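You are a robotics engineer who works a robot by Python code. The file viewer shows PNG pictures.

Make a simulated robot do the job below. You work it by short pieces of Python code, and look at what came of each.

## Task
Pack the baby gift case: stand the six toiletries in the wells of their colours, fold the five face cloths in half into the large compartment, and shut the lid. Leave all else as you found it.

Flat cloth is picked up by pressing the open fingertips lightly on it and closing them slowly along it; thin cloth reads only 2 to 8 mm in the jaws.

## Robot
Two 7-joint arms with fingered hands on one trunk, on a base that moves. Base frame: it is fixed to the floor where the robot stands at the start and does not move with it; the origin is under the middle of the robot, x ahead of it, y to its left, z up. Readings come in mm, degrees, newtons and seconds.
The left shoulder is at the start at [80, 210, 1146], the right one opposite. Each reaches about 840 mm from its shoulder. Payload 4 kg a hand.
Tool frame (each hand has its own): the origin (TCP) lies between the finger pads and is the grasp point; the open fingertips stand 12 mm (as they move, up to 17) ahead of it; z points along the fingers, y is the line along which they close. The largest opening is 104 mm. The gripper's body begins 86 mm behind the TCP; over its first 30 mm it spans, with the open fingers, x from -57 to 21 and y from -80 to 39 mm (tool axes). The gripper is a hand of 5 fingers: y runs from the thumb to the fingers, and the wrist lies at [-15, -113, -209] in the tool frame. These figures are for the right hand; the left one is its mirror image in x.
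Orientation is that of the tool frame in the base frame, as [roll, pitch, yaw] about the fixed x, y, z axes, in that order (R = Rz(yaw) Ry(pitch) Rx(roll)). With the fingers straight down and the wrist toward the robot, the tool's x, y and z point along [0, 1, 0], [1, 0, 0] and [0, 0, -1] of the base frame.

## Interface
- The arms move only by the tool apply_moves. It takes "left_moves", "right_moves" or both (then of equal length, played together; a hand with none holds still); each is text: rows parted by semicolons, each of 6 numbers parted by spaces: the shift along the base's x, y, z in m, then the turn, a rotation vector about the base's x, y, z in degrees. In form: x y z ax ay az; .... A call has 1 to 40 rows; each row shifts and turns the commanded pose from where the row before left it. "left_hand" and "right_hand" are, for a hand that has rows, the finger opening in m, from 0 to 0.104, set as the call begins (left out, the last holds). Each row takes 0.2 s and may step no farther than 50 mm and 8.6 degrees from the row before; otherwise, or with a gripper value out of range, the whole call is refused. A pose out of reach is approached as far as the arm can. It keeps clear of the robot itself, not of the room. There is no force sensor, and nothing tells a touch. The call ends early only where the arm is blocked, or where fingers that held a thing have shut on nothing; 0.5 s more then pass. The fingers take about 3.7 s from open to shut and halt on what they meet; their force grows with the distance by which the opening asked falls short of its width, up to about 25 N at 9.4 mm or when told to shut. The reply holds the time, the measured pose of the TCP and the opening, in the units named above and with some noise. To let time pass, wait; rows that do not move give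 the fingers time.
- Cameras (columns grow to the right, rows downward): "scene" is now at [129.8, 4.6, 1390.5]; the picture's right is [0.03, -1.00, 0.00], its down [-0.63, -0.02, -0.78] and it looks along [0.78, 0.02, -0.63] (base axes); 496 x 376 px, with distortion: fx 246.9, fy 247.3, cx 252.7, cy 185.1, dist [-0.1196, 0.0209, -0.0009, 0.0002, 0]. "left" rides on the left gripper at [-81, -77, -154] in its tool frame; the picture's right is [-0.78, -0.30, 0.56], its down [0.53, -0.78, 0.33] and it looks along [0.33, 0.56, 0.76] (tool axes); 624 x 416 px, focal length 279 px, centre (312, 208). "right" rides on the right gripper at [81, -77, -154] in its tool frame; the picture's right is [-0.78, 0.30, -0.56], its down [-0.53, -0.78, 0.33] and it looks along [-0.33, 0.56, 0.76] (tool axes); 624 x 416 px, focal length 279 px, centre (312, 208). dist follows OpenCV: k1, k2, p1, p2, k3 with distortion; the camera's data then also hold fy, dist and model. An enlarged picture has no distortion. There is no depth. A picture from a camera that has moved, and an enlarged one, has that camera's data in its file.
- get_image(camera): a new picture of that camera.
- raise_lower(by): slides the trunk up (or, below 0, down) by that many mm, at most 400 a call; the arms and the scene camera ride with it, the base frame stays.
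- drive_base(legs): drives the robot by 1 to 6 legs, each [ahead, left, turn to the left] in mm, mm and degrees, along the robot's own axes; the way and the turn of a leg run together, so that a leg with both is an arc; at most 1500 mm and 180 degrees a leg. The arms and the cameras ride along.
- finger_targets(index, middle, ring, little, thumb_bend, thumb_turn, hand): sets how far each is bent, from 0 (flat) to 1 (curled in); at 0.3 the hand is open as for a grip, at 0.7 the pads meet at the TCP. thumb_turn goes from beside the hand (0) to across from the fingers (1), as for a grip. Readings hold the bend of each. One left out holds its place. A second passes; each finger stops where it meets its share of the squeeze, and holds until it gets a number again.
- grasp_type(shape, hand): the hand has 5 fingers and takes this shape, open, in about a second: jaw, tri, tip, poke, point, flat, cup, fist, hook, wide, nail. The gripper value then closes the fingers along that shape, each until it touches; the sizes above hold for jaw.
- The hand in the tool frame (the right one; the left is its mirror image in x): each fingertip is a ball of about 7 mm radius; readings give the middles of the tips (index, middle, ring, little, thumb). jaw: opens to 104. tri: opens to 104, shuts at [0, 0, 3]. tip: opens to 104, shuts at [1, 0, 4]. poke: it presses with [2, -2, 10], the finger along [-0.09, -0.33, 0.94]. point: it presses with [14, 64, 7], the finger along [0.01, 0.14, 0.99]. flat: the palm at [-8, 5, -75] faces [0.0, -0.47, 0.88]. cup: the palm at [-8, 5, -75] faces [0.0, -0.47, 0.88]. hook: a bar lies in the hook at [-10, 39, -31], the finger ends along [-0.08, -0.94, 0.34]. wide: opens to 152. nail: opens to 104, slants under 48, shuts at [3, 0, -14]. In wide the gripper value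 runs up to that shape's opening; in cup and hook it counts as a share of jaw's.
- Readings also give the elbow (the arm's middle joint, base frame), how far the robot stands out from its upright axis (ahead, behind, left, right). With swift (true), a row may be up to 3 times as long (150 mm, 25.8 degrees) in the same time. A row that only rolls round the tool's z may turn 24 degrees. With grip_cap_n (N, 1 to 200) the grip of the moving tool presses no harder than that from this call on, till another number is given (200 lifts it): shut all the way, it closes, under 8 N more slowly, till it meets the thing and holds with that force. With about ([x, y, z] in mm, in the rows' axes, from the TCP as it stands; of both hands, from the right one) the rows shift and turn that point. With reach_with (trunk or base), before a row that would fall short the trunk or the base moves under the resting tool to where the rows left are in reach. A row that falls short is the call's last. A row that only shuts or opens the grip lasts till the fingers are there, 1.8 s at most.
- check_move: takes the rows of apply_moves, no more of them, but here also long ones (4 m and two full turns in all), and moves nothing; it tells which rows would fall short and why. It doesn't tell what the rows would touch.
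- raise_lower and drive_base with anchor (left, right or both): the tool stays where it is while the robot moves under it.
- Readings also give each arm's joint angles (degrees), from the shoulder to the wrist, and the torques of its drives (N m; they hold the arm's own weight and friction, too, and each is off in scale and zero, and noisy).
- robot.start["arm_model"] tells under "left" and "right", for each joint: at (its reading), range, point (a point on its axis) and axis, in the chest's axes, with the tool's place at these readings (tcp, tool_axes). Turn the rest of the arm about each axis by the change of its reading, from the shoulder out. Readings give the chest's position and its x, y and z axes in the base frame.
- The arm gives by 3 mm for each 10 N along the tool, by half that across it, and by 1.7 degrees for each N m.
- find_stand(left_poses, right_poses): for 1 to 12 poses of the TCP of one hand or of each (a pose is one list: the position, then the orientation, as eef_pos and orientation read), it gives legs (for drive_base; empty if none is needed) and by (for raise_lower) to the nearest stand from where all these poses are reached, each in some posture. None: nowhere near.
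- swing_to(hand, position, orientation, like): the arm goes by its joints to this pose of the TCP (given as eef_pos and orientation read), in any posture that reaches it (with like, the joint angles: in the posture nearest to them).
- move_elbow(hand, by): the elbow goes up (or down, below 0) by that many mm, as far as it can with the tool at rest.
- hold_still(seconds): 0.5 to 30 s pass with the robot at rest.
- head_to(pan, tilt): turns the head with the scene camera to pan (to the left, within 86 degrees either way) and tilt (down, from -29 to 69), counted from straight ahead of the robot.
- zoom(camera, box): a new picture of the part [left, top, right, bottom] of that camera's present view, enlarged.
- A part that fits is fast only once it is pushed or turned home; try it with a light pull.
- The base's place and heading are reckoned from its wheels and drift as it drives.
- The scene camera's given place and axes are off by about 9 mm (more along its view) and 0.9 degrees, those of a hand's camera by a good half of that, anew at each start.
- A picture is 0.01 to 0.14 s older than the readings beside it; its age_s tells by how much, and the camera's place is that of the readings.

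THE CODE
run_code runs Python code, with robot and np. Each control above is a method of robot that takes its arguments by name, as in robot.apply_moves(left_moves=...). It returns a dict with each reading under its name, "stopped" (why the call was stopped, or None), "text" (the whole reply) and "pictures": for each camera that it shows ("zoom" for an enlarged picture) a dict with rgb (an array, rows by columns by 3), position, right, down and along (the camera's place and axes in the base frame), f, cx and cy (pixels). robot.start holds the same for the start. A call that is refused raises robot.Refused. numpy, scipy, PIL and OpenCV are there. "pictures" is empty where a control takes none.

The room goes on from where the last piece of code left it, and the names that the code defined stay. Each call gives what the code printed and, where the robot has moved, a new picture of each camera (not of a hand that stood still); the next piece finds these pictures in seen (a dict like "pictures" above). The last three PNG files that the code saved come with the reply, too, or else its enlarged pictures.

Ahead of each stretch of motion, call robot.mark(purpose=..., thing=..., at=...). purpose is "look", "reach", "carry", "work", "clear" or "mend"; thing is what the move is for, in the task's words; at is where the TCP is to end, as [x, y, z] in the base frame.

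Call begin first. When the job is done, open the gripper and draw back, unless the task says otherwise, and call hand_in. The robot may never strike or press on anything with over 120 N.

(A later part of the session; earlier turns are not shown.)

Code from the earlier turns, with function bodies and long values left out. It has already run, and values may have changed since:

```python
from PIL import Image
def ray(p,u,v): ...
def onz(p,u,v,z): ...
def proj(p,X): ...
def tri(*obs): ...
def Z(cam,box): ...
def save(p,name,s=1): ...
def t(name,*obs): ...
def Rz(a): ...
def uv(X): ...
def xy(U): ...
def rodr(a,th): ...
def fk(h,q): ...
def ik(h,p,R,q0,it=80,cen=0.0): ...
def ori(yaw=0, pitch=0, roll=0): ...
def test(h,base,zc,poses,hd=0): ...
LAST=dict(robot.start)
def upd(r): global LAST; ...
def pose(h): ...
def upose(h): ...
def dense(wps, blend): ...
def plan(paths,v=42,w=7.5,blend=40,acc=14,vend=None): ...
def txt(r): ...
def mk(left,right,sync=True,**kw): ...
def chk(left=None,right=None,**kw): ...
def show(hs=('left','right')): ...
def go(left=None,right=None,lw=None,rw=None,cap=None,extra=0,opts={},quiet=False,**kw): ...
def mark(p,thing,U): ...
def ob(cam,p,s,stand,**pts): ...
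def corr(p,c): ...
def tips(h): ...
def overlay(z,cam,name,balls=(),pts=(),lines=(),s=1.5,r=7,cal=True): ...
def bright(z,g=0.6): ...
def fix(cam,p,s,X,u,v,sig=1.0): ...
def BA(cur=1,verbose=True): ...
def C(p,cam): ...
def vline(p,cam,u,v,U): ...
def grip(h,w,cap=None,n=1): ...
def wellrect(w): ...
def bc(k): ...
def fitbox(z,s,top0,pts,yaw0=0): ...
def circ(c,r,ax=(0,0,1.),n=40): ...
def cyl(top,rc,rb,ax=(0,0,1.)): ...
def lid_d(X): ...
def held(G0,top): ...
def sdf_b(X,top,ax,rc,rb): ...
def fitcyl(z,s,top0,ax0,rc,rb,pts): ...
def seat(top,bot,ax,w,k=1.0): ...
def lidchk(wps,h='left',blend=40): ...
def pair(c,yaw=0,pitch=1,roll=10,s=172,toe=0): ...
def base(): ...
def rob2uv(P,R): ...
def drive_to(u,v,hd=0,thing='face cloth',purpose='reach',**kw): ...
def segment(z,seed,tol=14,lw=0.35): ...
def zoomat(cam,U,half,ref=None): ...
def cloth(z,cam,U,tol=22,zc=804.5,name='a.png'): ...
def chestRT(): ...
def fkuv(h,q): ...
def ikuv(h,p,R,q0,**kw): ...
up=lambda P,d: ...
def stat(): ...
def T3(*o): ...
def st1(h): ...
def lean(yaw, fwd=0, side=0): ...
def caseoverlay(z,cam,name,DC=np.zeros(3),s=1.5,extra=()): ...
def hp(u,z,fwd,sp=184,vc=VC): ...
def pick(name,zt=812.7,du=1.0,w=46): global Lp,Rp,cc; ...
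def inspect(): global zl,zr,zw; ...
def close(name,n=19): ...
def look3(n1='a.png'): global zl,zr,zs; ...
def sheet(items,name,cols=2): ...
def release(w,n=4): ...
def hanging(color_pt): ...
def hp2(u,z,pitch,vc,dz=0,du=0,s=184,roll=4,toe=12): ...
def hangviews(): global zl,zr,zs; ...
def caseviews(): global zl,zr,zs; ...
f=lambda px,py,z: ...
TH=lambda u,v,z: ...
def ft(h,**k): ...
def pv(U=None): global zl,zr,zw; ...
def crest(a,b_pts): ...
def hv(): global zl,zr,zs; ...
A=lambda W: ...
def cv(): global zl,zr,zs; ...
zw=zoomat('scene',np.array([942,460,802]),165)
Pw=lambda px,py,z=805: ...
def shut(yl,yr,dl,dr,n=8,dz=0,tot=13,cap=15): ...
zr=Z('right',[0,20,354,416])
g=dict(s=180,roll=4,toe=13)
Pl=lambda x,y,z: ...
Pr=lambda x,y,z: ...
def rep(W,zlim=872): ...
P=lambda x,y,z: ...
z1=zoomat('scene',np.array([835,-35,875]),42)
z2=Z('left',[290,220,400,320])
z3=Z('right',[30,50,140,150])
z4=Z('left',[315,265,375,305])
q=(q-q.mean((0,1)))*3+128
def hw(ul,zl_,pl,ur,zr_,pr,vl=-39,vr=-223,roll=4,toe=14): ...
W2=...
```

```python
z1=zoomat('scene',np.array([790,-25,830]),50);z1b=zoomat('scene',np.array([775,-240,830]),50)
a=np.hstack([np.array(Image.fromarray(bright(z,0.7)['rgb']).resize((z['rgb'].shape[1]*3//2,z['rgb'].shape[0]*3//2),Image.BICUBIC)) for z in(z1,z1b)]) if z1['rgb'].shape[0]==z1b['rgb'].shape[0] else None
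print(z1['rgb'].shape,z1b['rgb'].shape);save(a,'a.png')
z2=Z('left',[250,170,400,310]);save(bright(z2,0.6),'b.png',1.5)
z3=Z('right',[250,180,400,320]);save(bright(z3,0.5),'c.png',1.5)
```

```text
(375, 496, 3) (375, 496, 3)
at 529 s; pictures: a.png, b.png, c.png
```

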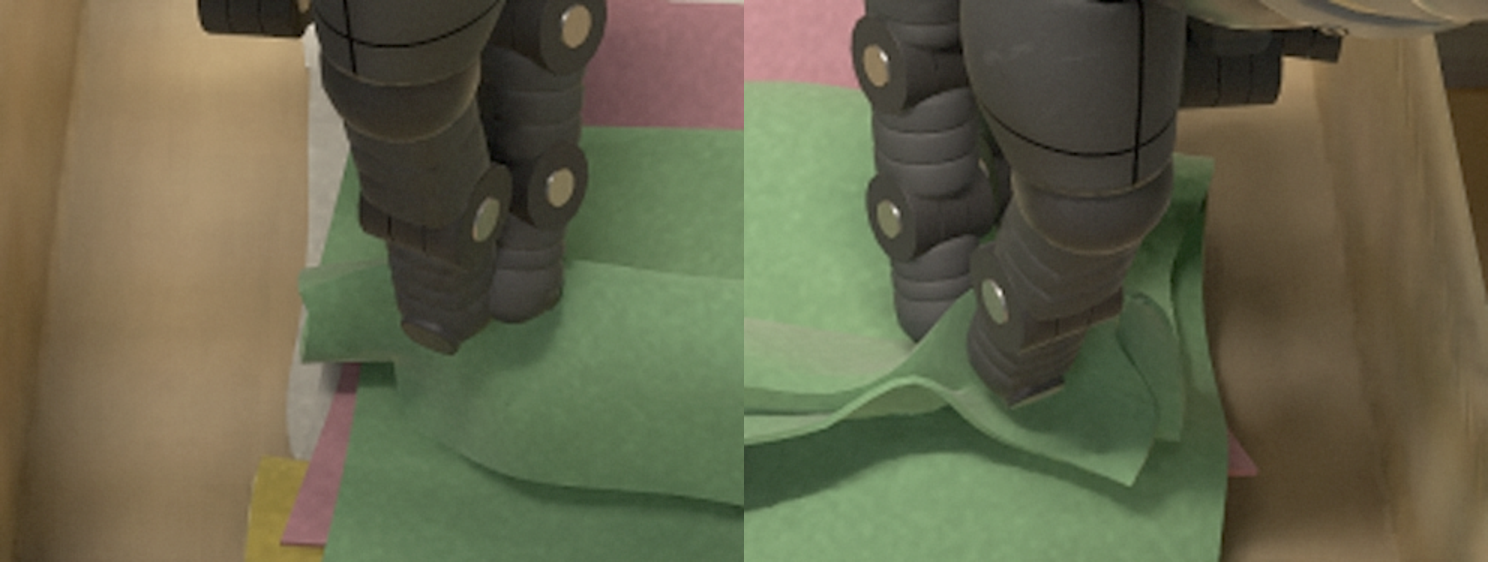

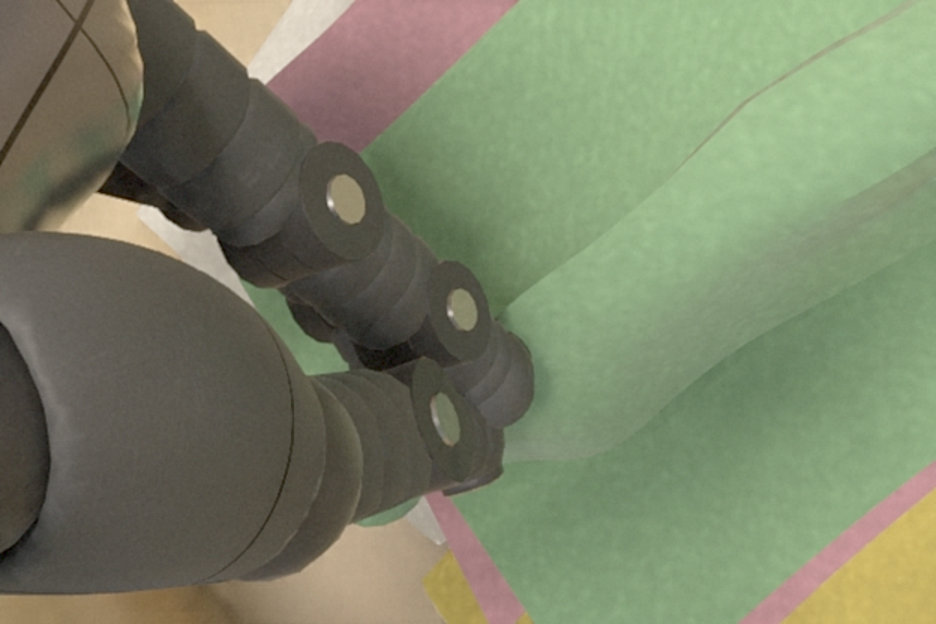

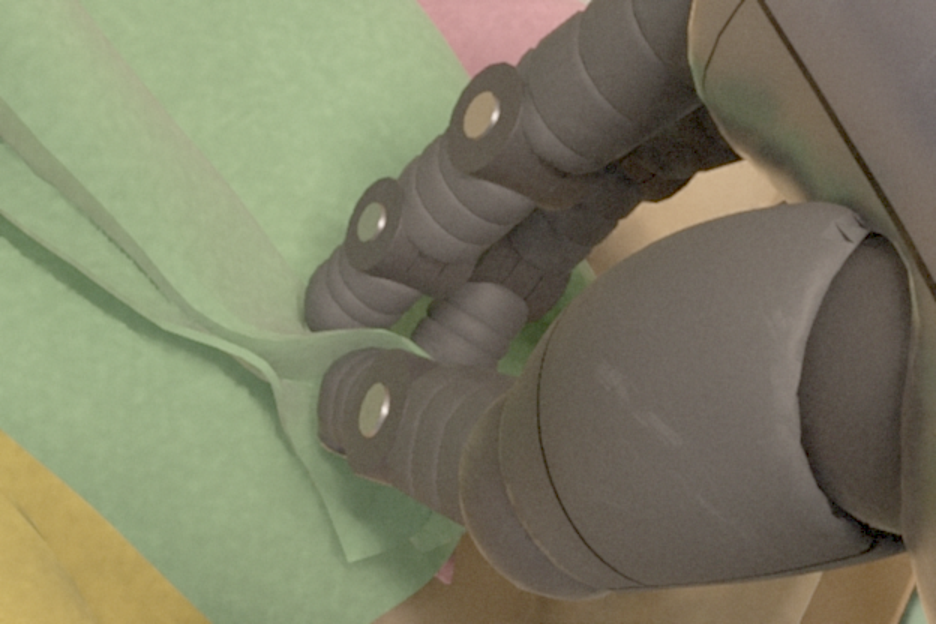

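```python
print('fold right corner',T3((z1b,'scene',1.5,1213-744,160),(z3,'right',1.5,585,262)))
print('top right corner',T3((z1b,'scene',1.5,1132-744,485),(z3,'right',1.5,349,562)))
print('row6 right',T3((z1b,'scene',1.5,1178-744,440),(z3,'right',1.5,420,552)))
print('pink top right',T3((z1b,'scene',1.5,1257-744,474),(z3,'right',1.5,447,583)))
print('left row6 end',T3((z1,'scene',1.5,303,361),(z2,'left',1.5,400,517)))
print('left flap point',T3((z1,'scene',1.5,530,483),(z2,'left',1.5,600,455),(zr,'right',1.5,150,92)))
```

```text
fold right corner (array([ 836.1, -266.6,  776.3]), [3.1, 3.1])
top right corner (array([ 738.4, -240.1,  827.5]), [0.4, 0.4])
row6 right (array([ 746.6, -248.2,  827.9]), [0.0, 0.0])
pink top right (array([ 749.7, -262.2,  813.2]), [0.3, 0.3])
left row6 end (array([773.8, -12.1, 828.6]), [1.3, 1.3])
left flap point (array([758.9, -45.4, 818.2]), [1.3, 1.3, 0.2])
at 529 s; pictures: none, as the robot has not moved
```

```python
vc=-131
W=[hp2(792,905,4,vc,du=10,**g),hp2(762,962,14,vc,du=6,**g),hp2(730,1020,20,vc,**g),hp2(730,1110,22,vc,**g)]
mark('mend','green face cloth',W[-1][0][0])
go([w[0] for w in W],[w[1] for w in W],v=32,acc=10,extra=1,blend=25)
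zs=zoomat('scene',np.array([760,-134,815]),185);save(bright(zs,0.9),'a.png',2)
```

```text
left uvz [ 730.   -40.6 1110.1] z [0.35, -0.15, -0.92] y [0.91, -0.18, 0.38] w 0.0 q [44.0, 72.0, -67.0, 122.0, 38.0, -81.0, 54.0] elb [ 496.  282. 1116.]
right uvz [ 730.5 -221.3 1110.4] z [0.35, 0.14, -0.93] y [0.91, 0.19, 0.37] w 0.0 q [34.0, 61.0, -57.0, 121.0, 30.0, -90.0, 44.0] elb [ 507. -505. 1061.]
at 533 s; pictures: scene, right, left, a.png
```

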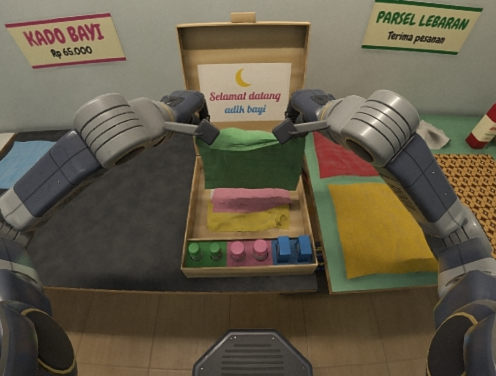

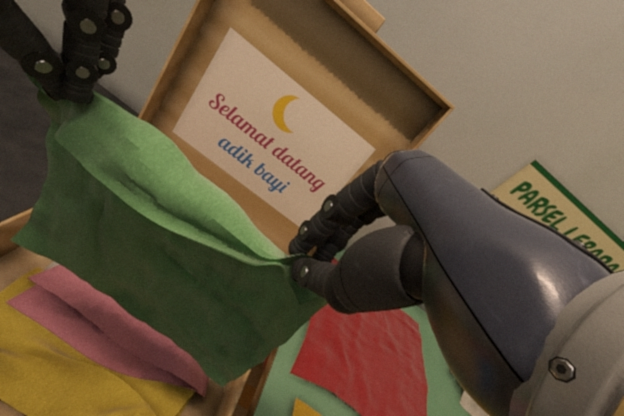

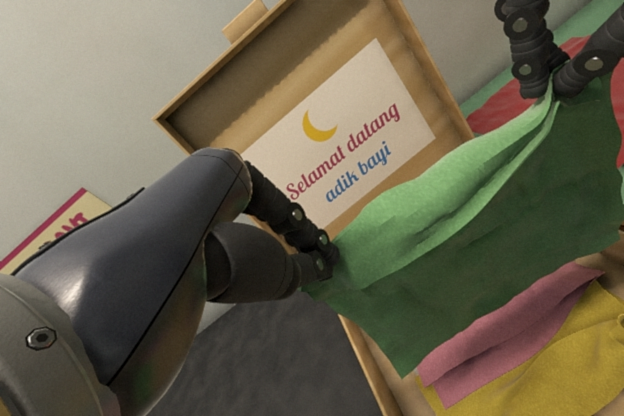

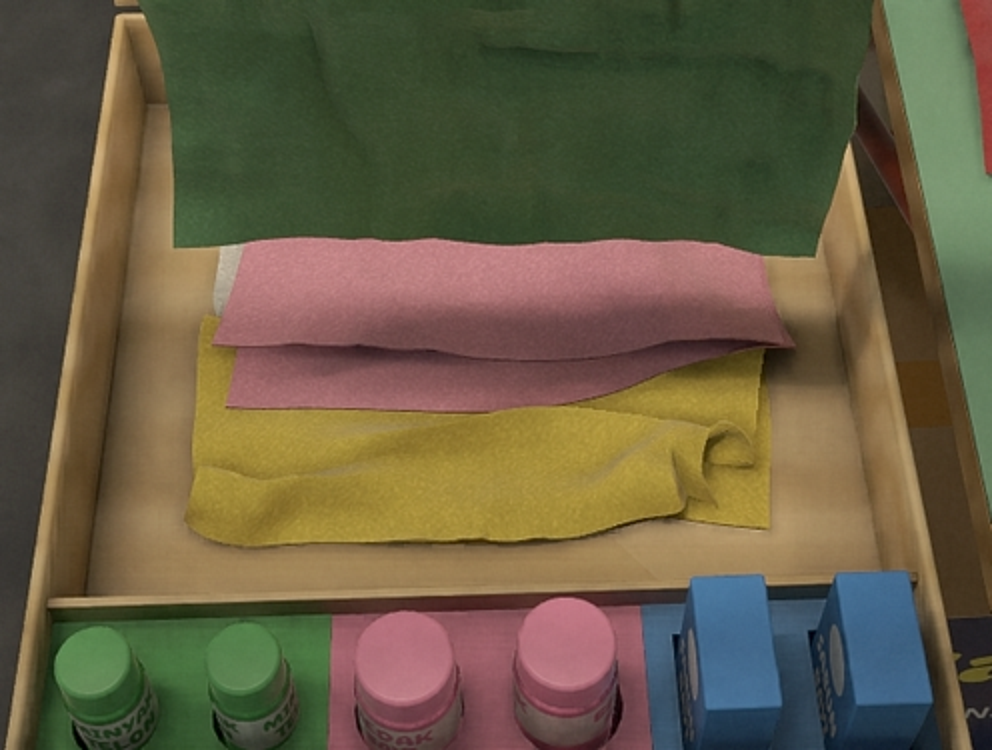

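```python
drive_to(226,265,0,'green face cloth','mend')
b,h=base();vt=b[1]
W=[hp2(880,1030,24,vt,**g),hp2(872,992,22,vt,**g),hp2(780,905,10,vt,**g),hp2(715,860,0,vt,**g),hp2(675,852,-4,vt,**g)]
chk([w[0] for w in W],[w[1] for w in W]);rep(W)
```

```text
base (array([221.4, 268.6,   0. ]), 0.40000000000000213) None
13 rows: every row is in reach
left fingertips at the last pose, as now bent (base frame): [[494.0, 572.0, 850.0], [501.0, 588.0, 845.0], [491.0, 611.0, 916.0], [489.0, 623.0, 920.0], [490.0, 581.0, 848.0]]
right fingertips at the last pose, as now bent (base frame): [[560.0, 425.0, 847.0], [572.0, 410.0, 848.0], [579.0, 391.0, 916.0], [585.0, 380.0, 919.0], [555.0, 412.0, 849.0]]
left [ 880.  359. 1030.] low v None | right [ 880.  179. 1030.] low v None | cams 97.0
left [872. 359. 992.] low v None | right [872. 179. 992.] low v None | cams 96.0
left [780. 359. 905.] low v None | right [780. 179. 905.] low v None | cams 87.0
left [715. 359. 860.] low v (340.0, 368.0) | right [715. 179. 860.] low v (169.0, 197.0) | cams 78.0
left [675. 359. 852.] low v (340.0, 388.0) | right [675. 179. 852.] low v (149.0, 197.0) | cams 74.0
at 537 s; pictures: scene, right, left
```

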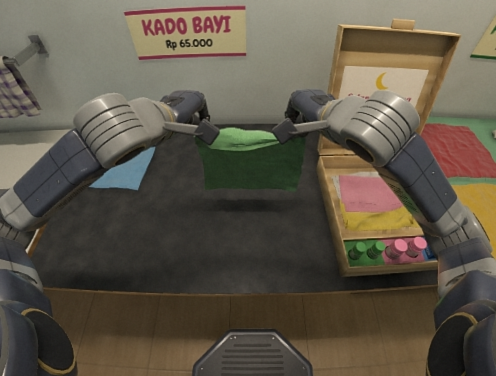

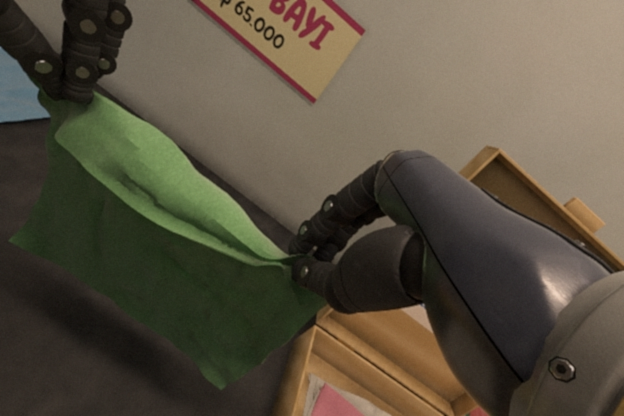

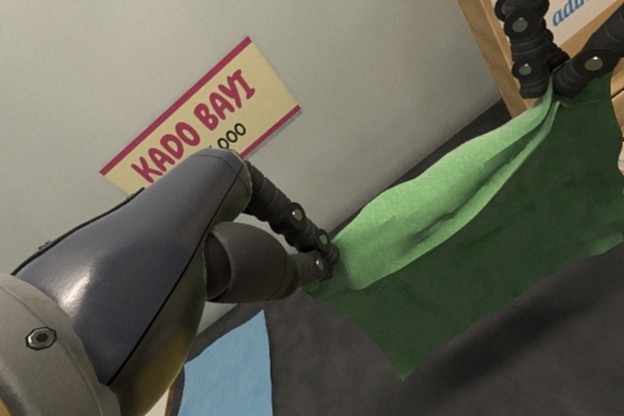

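```python
W=[hp2(885,1030,24,vt,**g),hp2(877,992,22,vt,**g),hp2(785,905,10,vt,**g),hp2(715,858,-2,vt,**g),hp2(672,848,-10,vt,**g),hp2(668,824,-10,vt,**g)]
mark('mend','green face cloth',W[-1][0][0])
go([w[0] for w in W],[w[1] for w in W],v=36,acc=12,vend=8,blend=[20,10,20,20,5],quiet=True)
W=[hp2(668,824,-10,vt,**g)]
r=upd(robot.apply_moves(left_moves=txt(np.zeros((5,6))),right_moves=txt(np.zeros((5,6))),left_hand=0.04,right_hand=0.04,grip_cap_n=200))
W=[hp2(680,862,0,vt,s=186,roll=3,toe=11)]
mark('clear','green face cloth',W[-1][0][0])
go([w[0] for w in W],[w[1] for w in W],v=20,acc=10,lw=55,rw=55,extra=1)
pv(np.array([740,vt,802]))
```

```text
left uvz [679.5 361.9 862.4] z [-0.01, -0.06, -1.0] y [0.98, -0.19, 0.0] w 51.9 q [51.0, 48.0, -97.0, 109.0, 23.0, -70.0, 51.0] elb [ 426.  669. 1017.]
right uvz [680.4 175.5 862.3] z [-0.01, 0.06, -1.0] y [0.98, 0.19, 0.0] w 53.6 q [53.0, 29.0, -85.0, 110.0, 15.0, -76.0, 32.0] elb [376. -68. 953.]
at 544 s; pictures: scene, right, left, a.png, b.png, c.png
```

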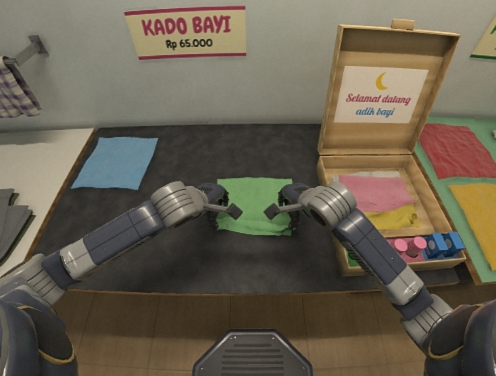

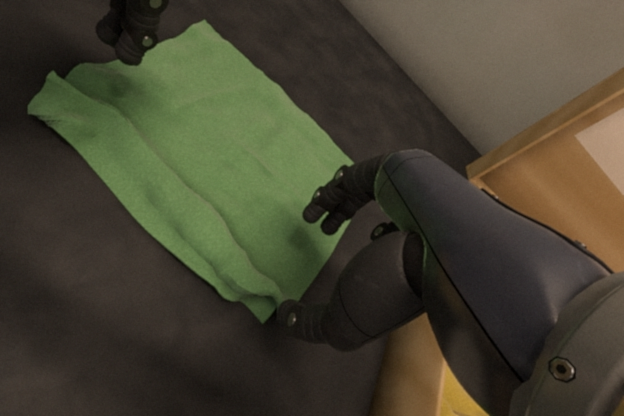

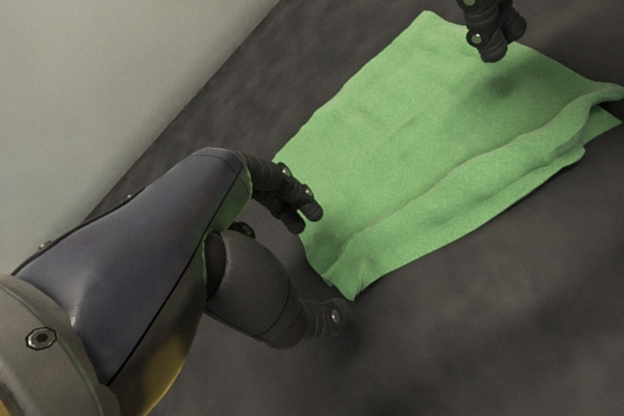

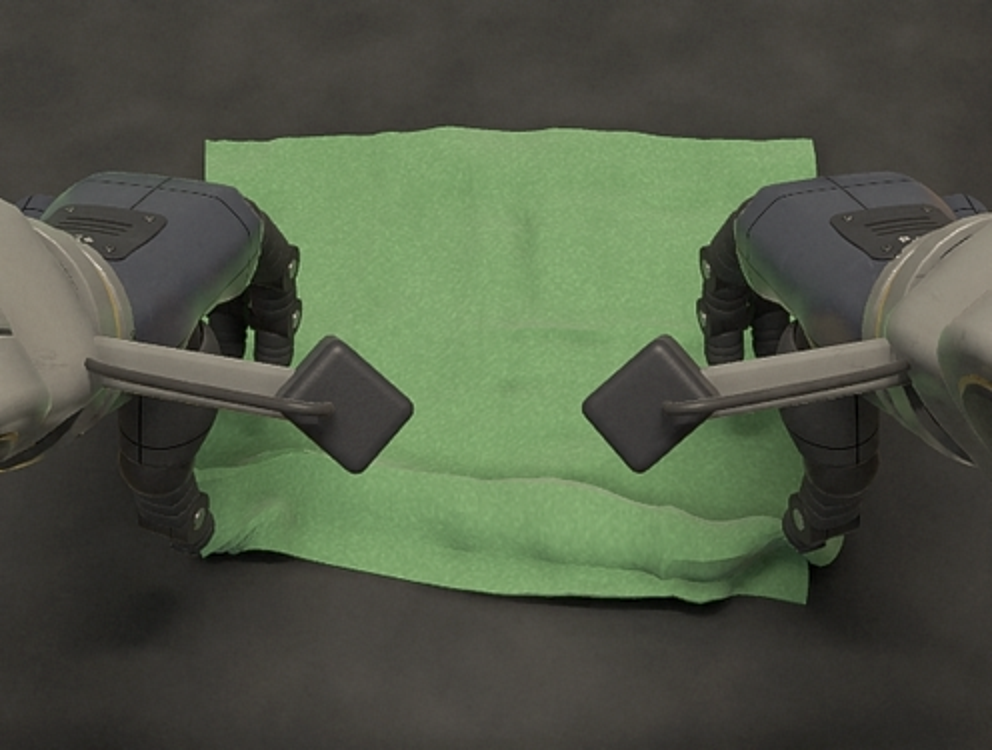

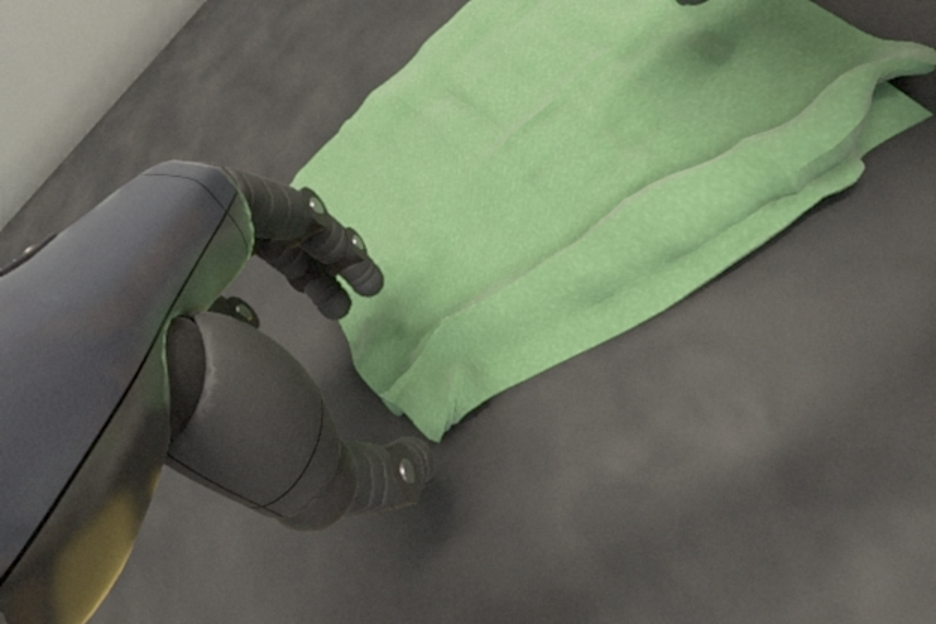

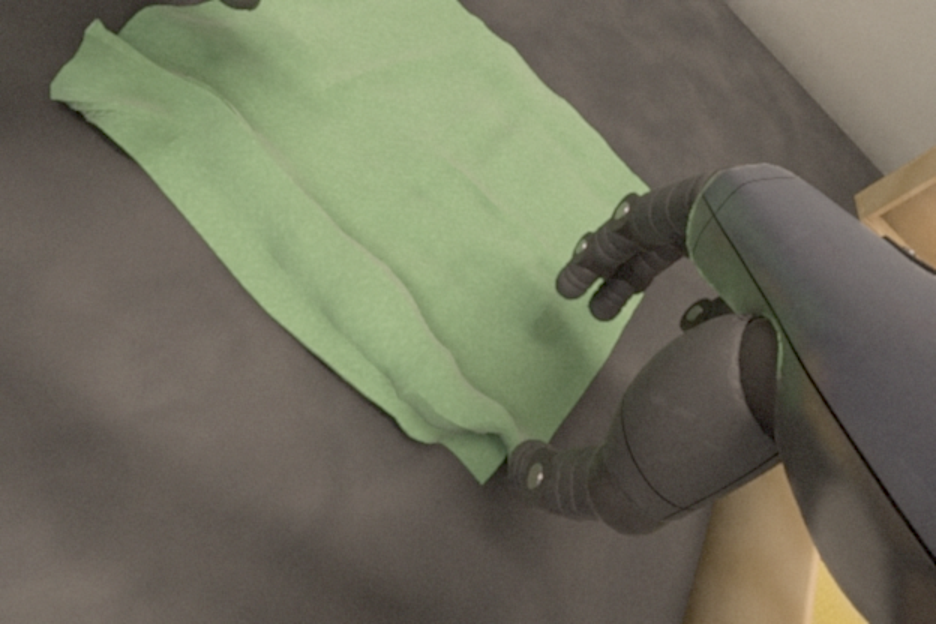

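```python
Pw=lambda x,y,z=803:uv(onz(C(zw,'scene'),x/2,y/2,z)).round(0)
print('far corners',Pw(205,141),Pw(813,139),'far mid',Pw(300,138),Pw(450,128),Pw(600,128),Pw(720,138))
print('near',Pw(806,603),Pw(500,595),Pw(260,550),Pw(202,555,815))
print('ridge',Pw(230,465,810),Pw(450,477,815),Pw(750,517,815))
sl,sr=seen['left'],seen['right']
Pl=lambda x,y,z=803:uv(onz(C(sl,'left'),x,y,z)).round(0);Pr=lambda x,y,z=803:uv(onz(C(sr,'right'),x,y,z)).round(0)
print('far left by right cam',Pr(204,20),'far right by left cam',Pl(426,10),'near right',Pl(622,122),Pr(263,323))
print('left side',Pl(300,236),Pl(310,262),Pr(110,62),Pr(170,40),'right side',Pr(349,222),Pr(300,300),Pl(540,52),Pl(585,78))
print(T3((zw,'scene',2,205,141),(sr,'right',1,204,20)),T3((zw,'scene',2,813,139),(sl,'left',1,426,10)))
```

```text
far corners [852. 390. 803.] [854. 141. 803.] far mid [854. 351. 803.] [859. 290. 803.] [859. 228. 803.] [854. 179. 803.]
near [646. 163. 803.] [649. 269. 803.] [666. 353. 803.] [658. 372. 815.]
ridge [696. 366. 810.] [689. 287. 815.] [673. 181. 815.]
far left by right cam [852. 392. 803.] far right by left cam [854. 136. 803.] near right [646. 163. 803.] [647. 164. 803.]
left side [744. 384. 803.] [715. 389. 803.] [735. 387. 803.] [798. 386. 803.] right side [780. 140. 803.] [680. 146. 803.] [724. 139. 803.] [684. 145. 803.]
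(array([848.6, 389.6, 806.5]), [0.4, 0.4]) (array([846.7, 142. , 810.3]), [0.8, 0.8])
at 544 s; pictures: none, as the robot has not moved
```

```python
z2=Z('left',[280,190,430,320]);save(bright(z2,0.8),'b.png',1.5)
z3=Z('right',[10,30,170,160]);save(bright(z3,0.7),'c.png',1.5)
def overlay(z,cam,pts,s,name,g=0.7):
    im=Image.fromarray(bright(z,g)['rgb']);im=im.resize((int(im.width*s),int(im.height*s)),Image.BICUBIC)
    from PIL import ImageDraw
    d=ImageDraw.Draw(im)
    for q,U in zip(proj(C(z,cam),[xy(np.array(U,float)) for U in pts])*s,pts):
        d.ellipse([q[0]-3,q[1]-3,q[0]+3,q[1]+3],outline=(255,0,0));d.text((q[0]+4,q[1]-4),'%d'%U[0],fill=(255,0,0))
    im.save(name)
pts=[(u,v,803) for u in(660,680,700,720,740) for v in(360,385)]
overlay(z2,'left',pts,1.5,'b.png');overlay(z3,'right',pts,1.5,'c.png')
```

```text
at 544 s; pictures: b.png, c.png
```

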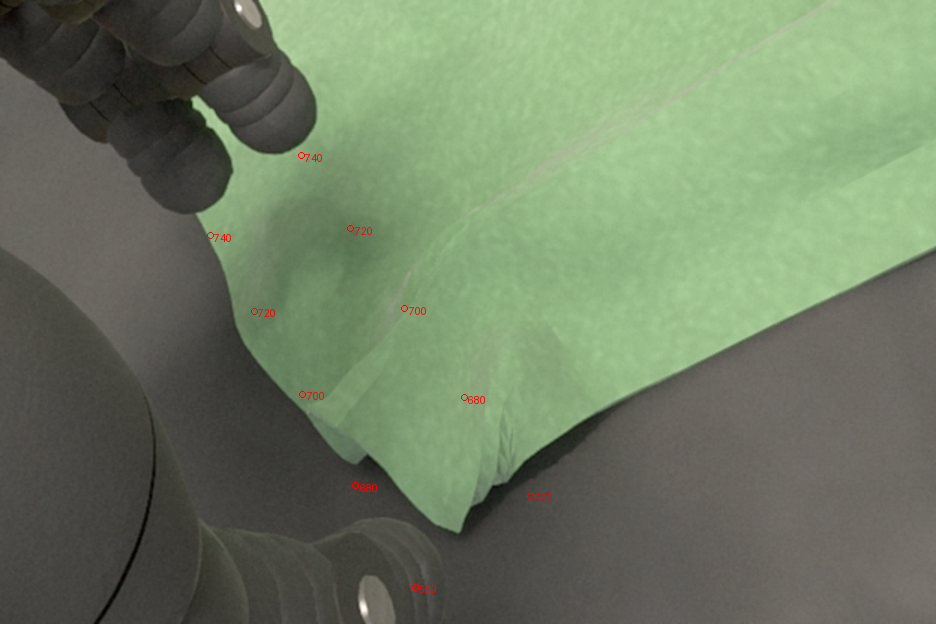

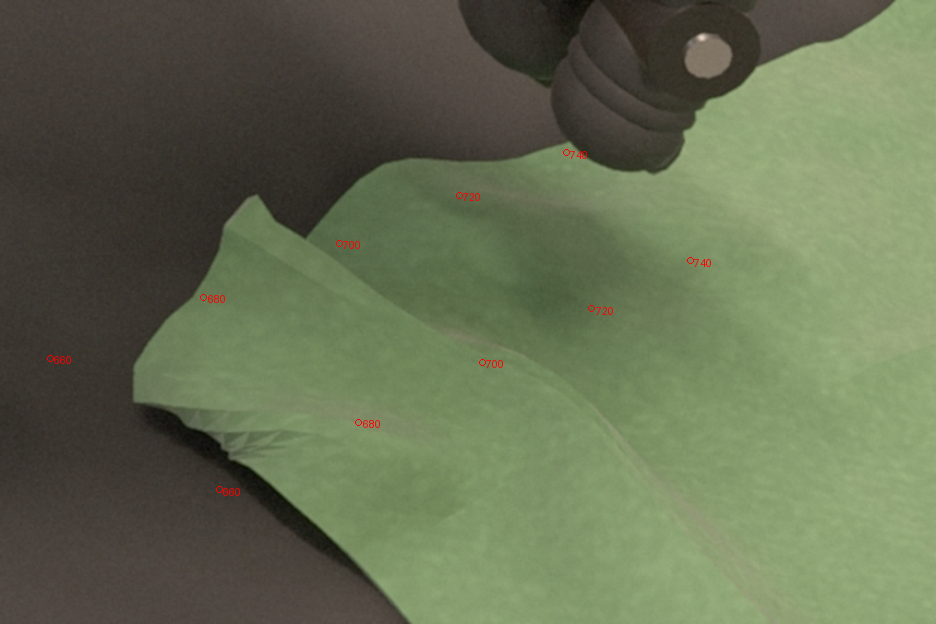

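```python
Lp,Rp=pair((745,264,811.2),yaw=0,pitch=0.8,roll=1.5,s=192,toe=8);rep([(Lp,Rp)])
mark('reach','green face cloth',Lp[0])
go([up(Lp,[0,0,35]),Lp],[up(Rp,[0,0,35]),Rp],lw=60,rw=60,v=24,acc=10,vend=4,blend=18,extra=1,quiet=True);stat()
print(uv(tips('left')[4]),uv(tips('left')[0]),uv(tips('right')[4]),uv(tips('right')[0]))
pv()
```

```text
left [745. 360. 811.] low v (336.0, 408.0) | right [745. 168. 811.] low v (120.0, 192.0) | cams 62.0
left cmd-z 811.2 z 812.9 w 59.1 tips z [809.1 809.  809. ] tq [0.0, 6.26, 4.71, 1.83, -0.22, 0.34, -0.07]
right cmd-z 811.2 z 812.4 w 58.7 tips z [809.3 808.3 809.2] tq [-0.32, 7.26, 2.86, 4.48, -0.12, 0.02, -0.09]
[707.3 364.6 809. ] [781.  345.6 809.1] [706.8 162.5 809.2] [779.7 182.1 809.3]
at 546 s; pictures: scene, right, left, a.png, b.png, c.png
```

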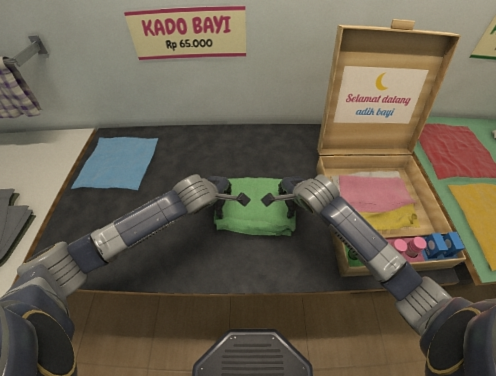

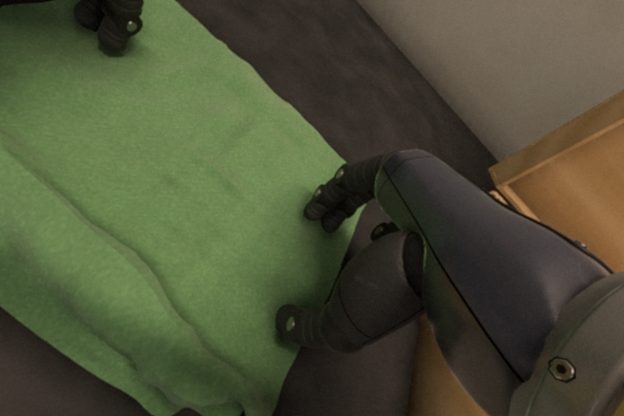

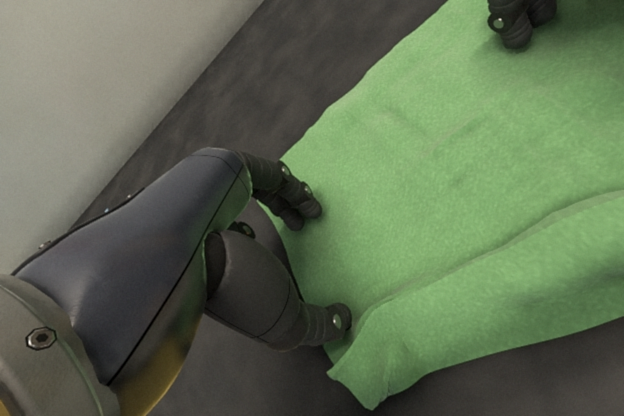

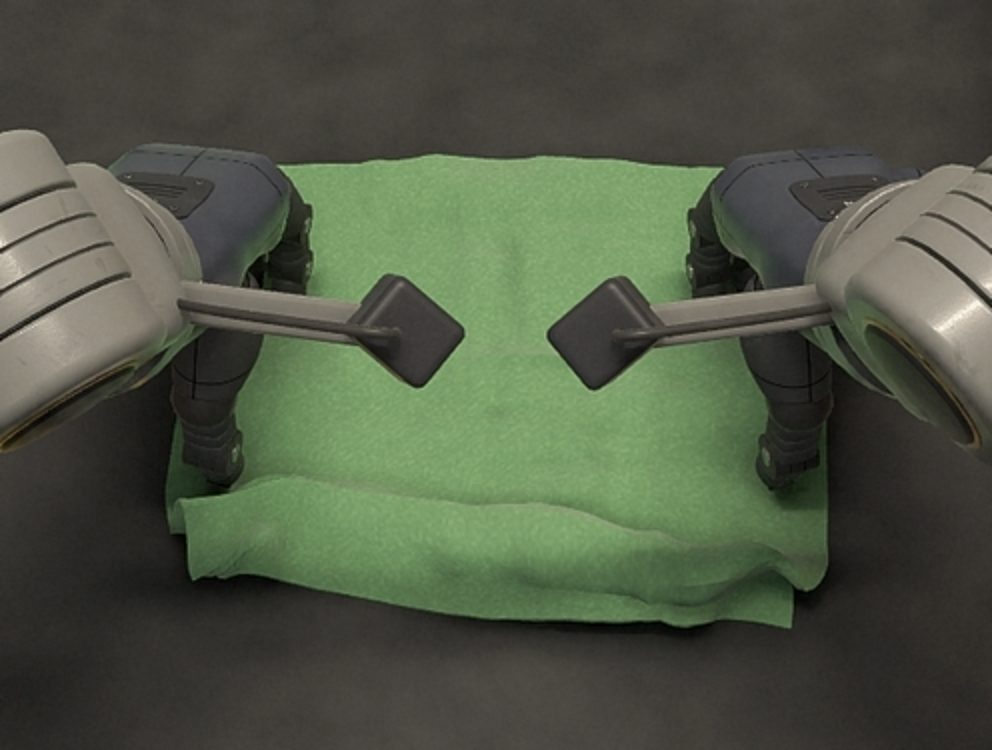

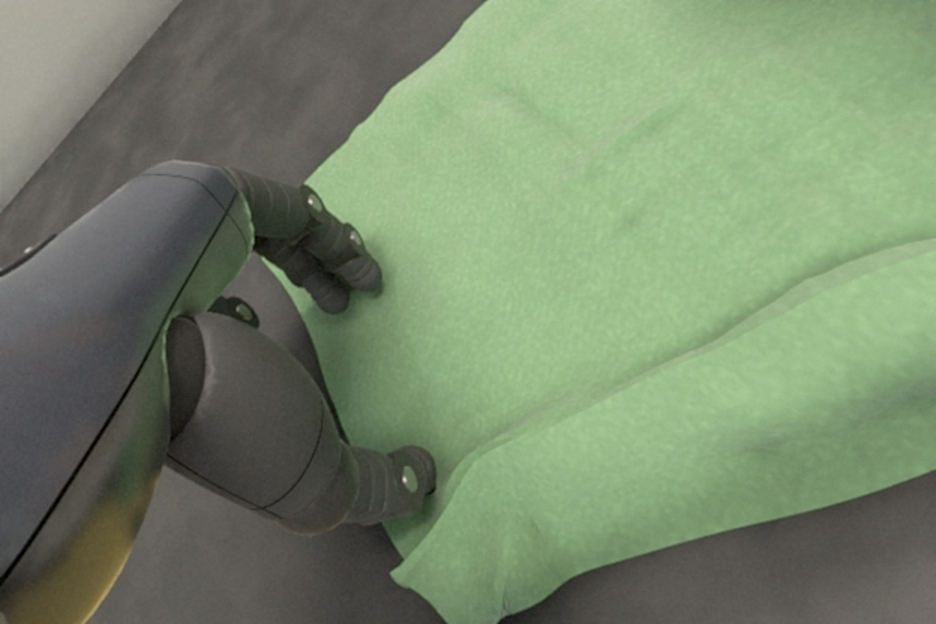

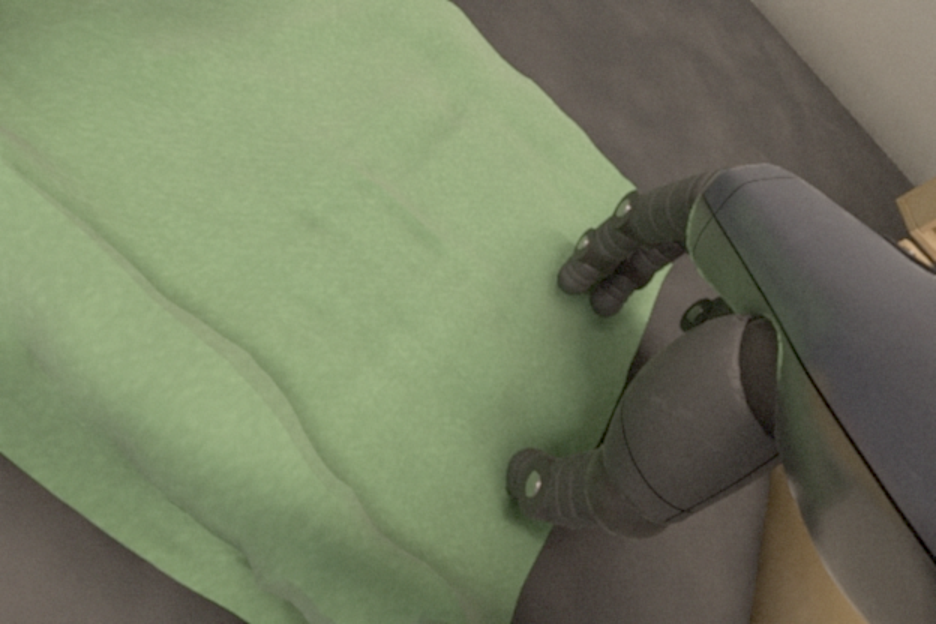

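```python
mark('reach','green face cloth',Lp[0])
r=upd(robot.apply_moves(left_moves=txt(np.zeros((14,6))),right_moves=txt(np.zeros((14,6))),left_hand=0.0,right_hand=0.0,grip_cap_n=200));print(r['stopped']);stat()
print(np.array(LAST['left_fingertips'])[[0,1,4]].tolist(),np.array(LAST['right_fingertips'])[[0,1,4]].tolist())
pv()
```

```text
None
left cmd-z 811.2 z 812.4 w 4.0 tips z [810.7 812.3 812.7] tq [0.77, 6.15, 4.35, 2.46, -0.04, -0.02, 0.04]
right cmd-z 811.2 z 810.9 w 4.6 tips z [808.6 811.1 812.8] tq [0.26, 7.68, 3.4, 5.95, -0.4, 0.29, 0.02]
[[-7.9, -3.9, 1.8], [9.3, 4.7, 0.0], [0.5, -6.7, -0.4]] [[8.0, -2.3, 2.5], [-9.7, 3.2, -0.4], [-2.4, -3.5, -2.0]]
at 552 s; pictures: scene, right, left, a.png, b.png, c.png
```

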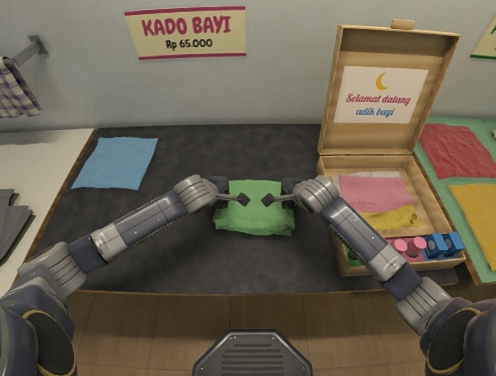

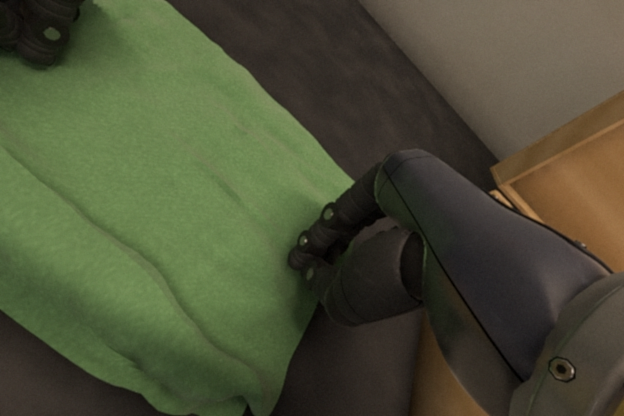

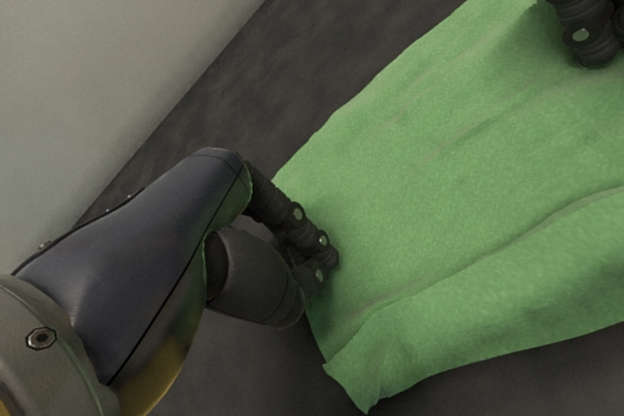

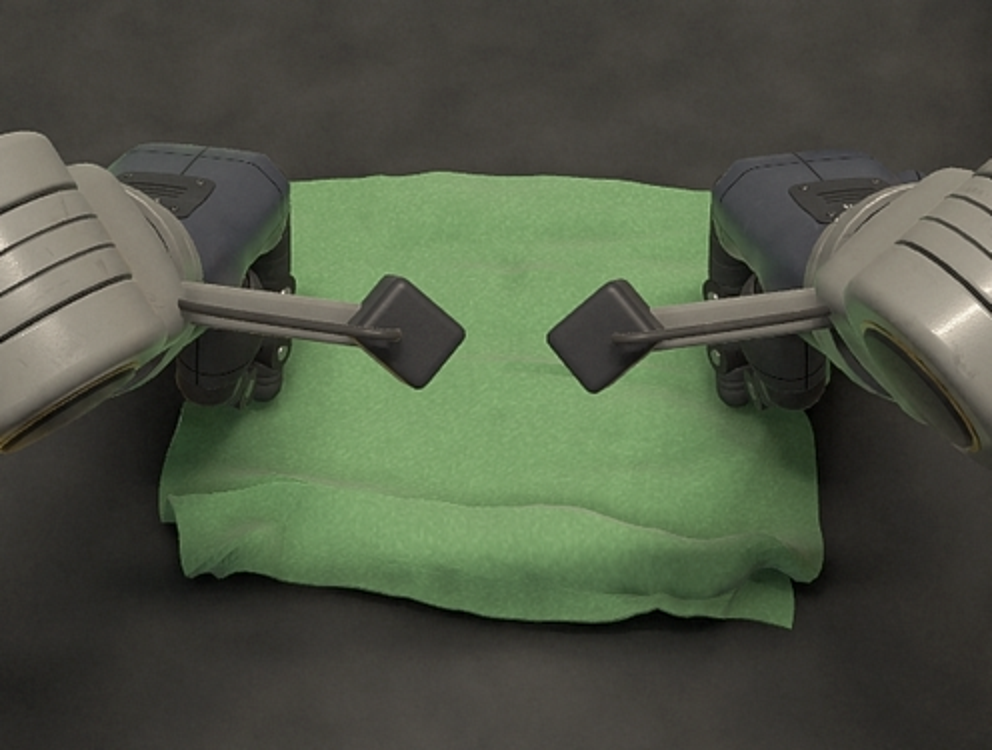

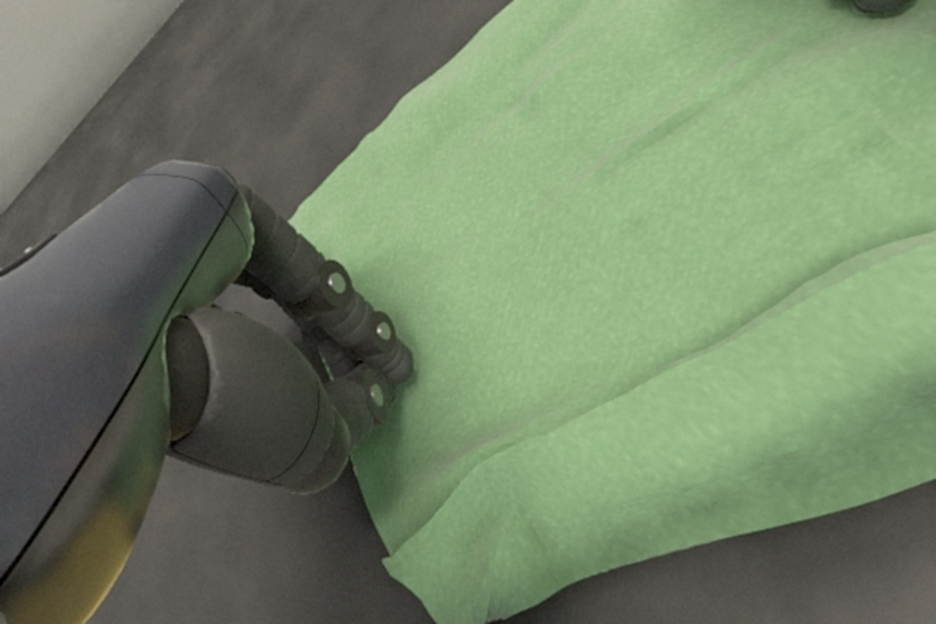

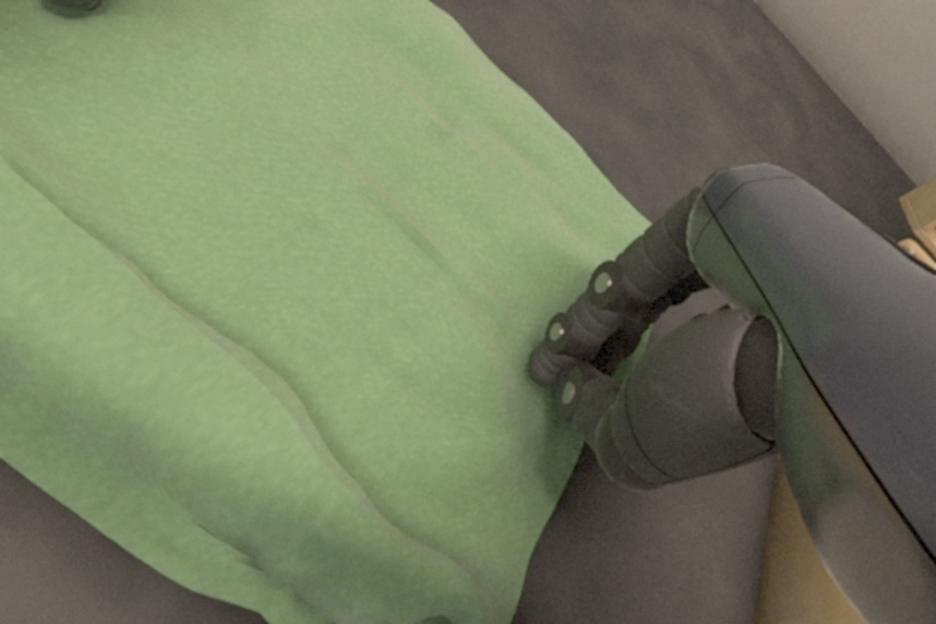

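```python
mark('carry','green face cloth',Lp[0]+[0,0,35])
go([up(Lp,[0,0,35])],[up(Rp,[0,0,35])],v=12,acc=5,extra=1,quiet=True);stat()
pv()
```

```text
STOPPED stopped in row 6 (right hand): the held thing left the tool; the commanded pose is now the measured one
left cmd-z 846.2 z 844.5 w 3.6 tips z [842.9 844.2 844.8] tq [0.18, 8.37, 6.37, 2.55, -0.46, 0.65, 0.02]
right cmd-z 846.2 z 846.1 w 0.0 tips z [842.2 842.2 842.8] tq [-0.19, 8.76, 3.85, 5.31, -0.34, 0.43, -0.03]
at 553 s; pictures: scene, right, left, a.png, b.png, c.png
```

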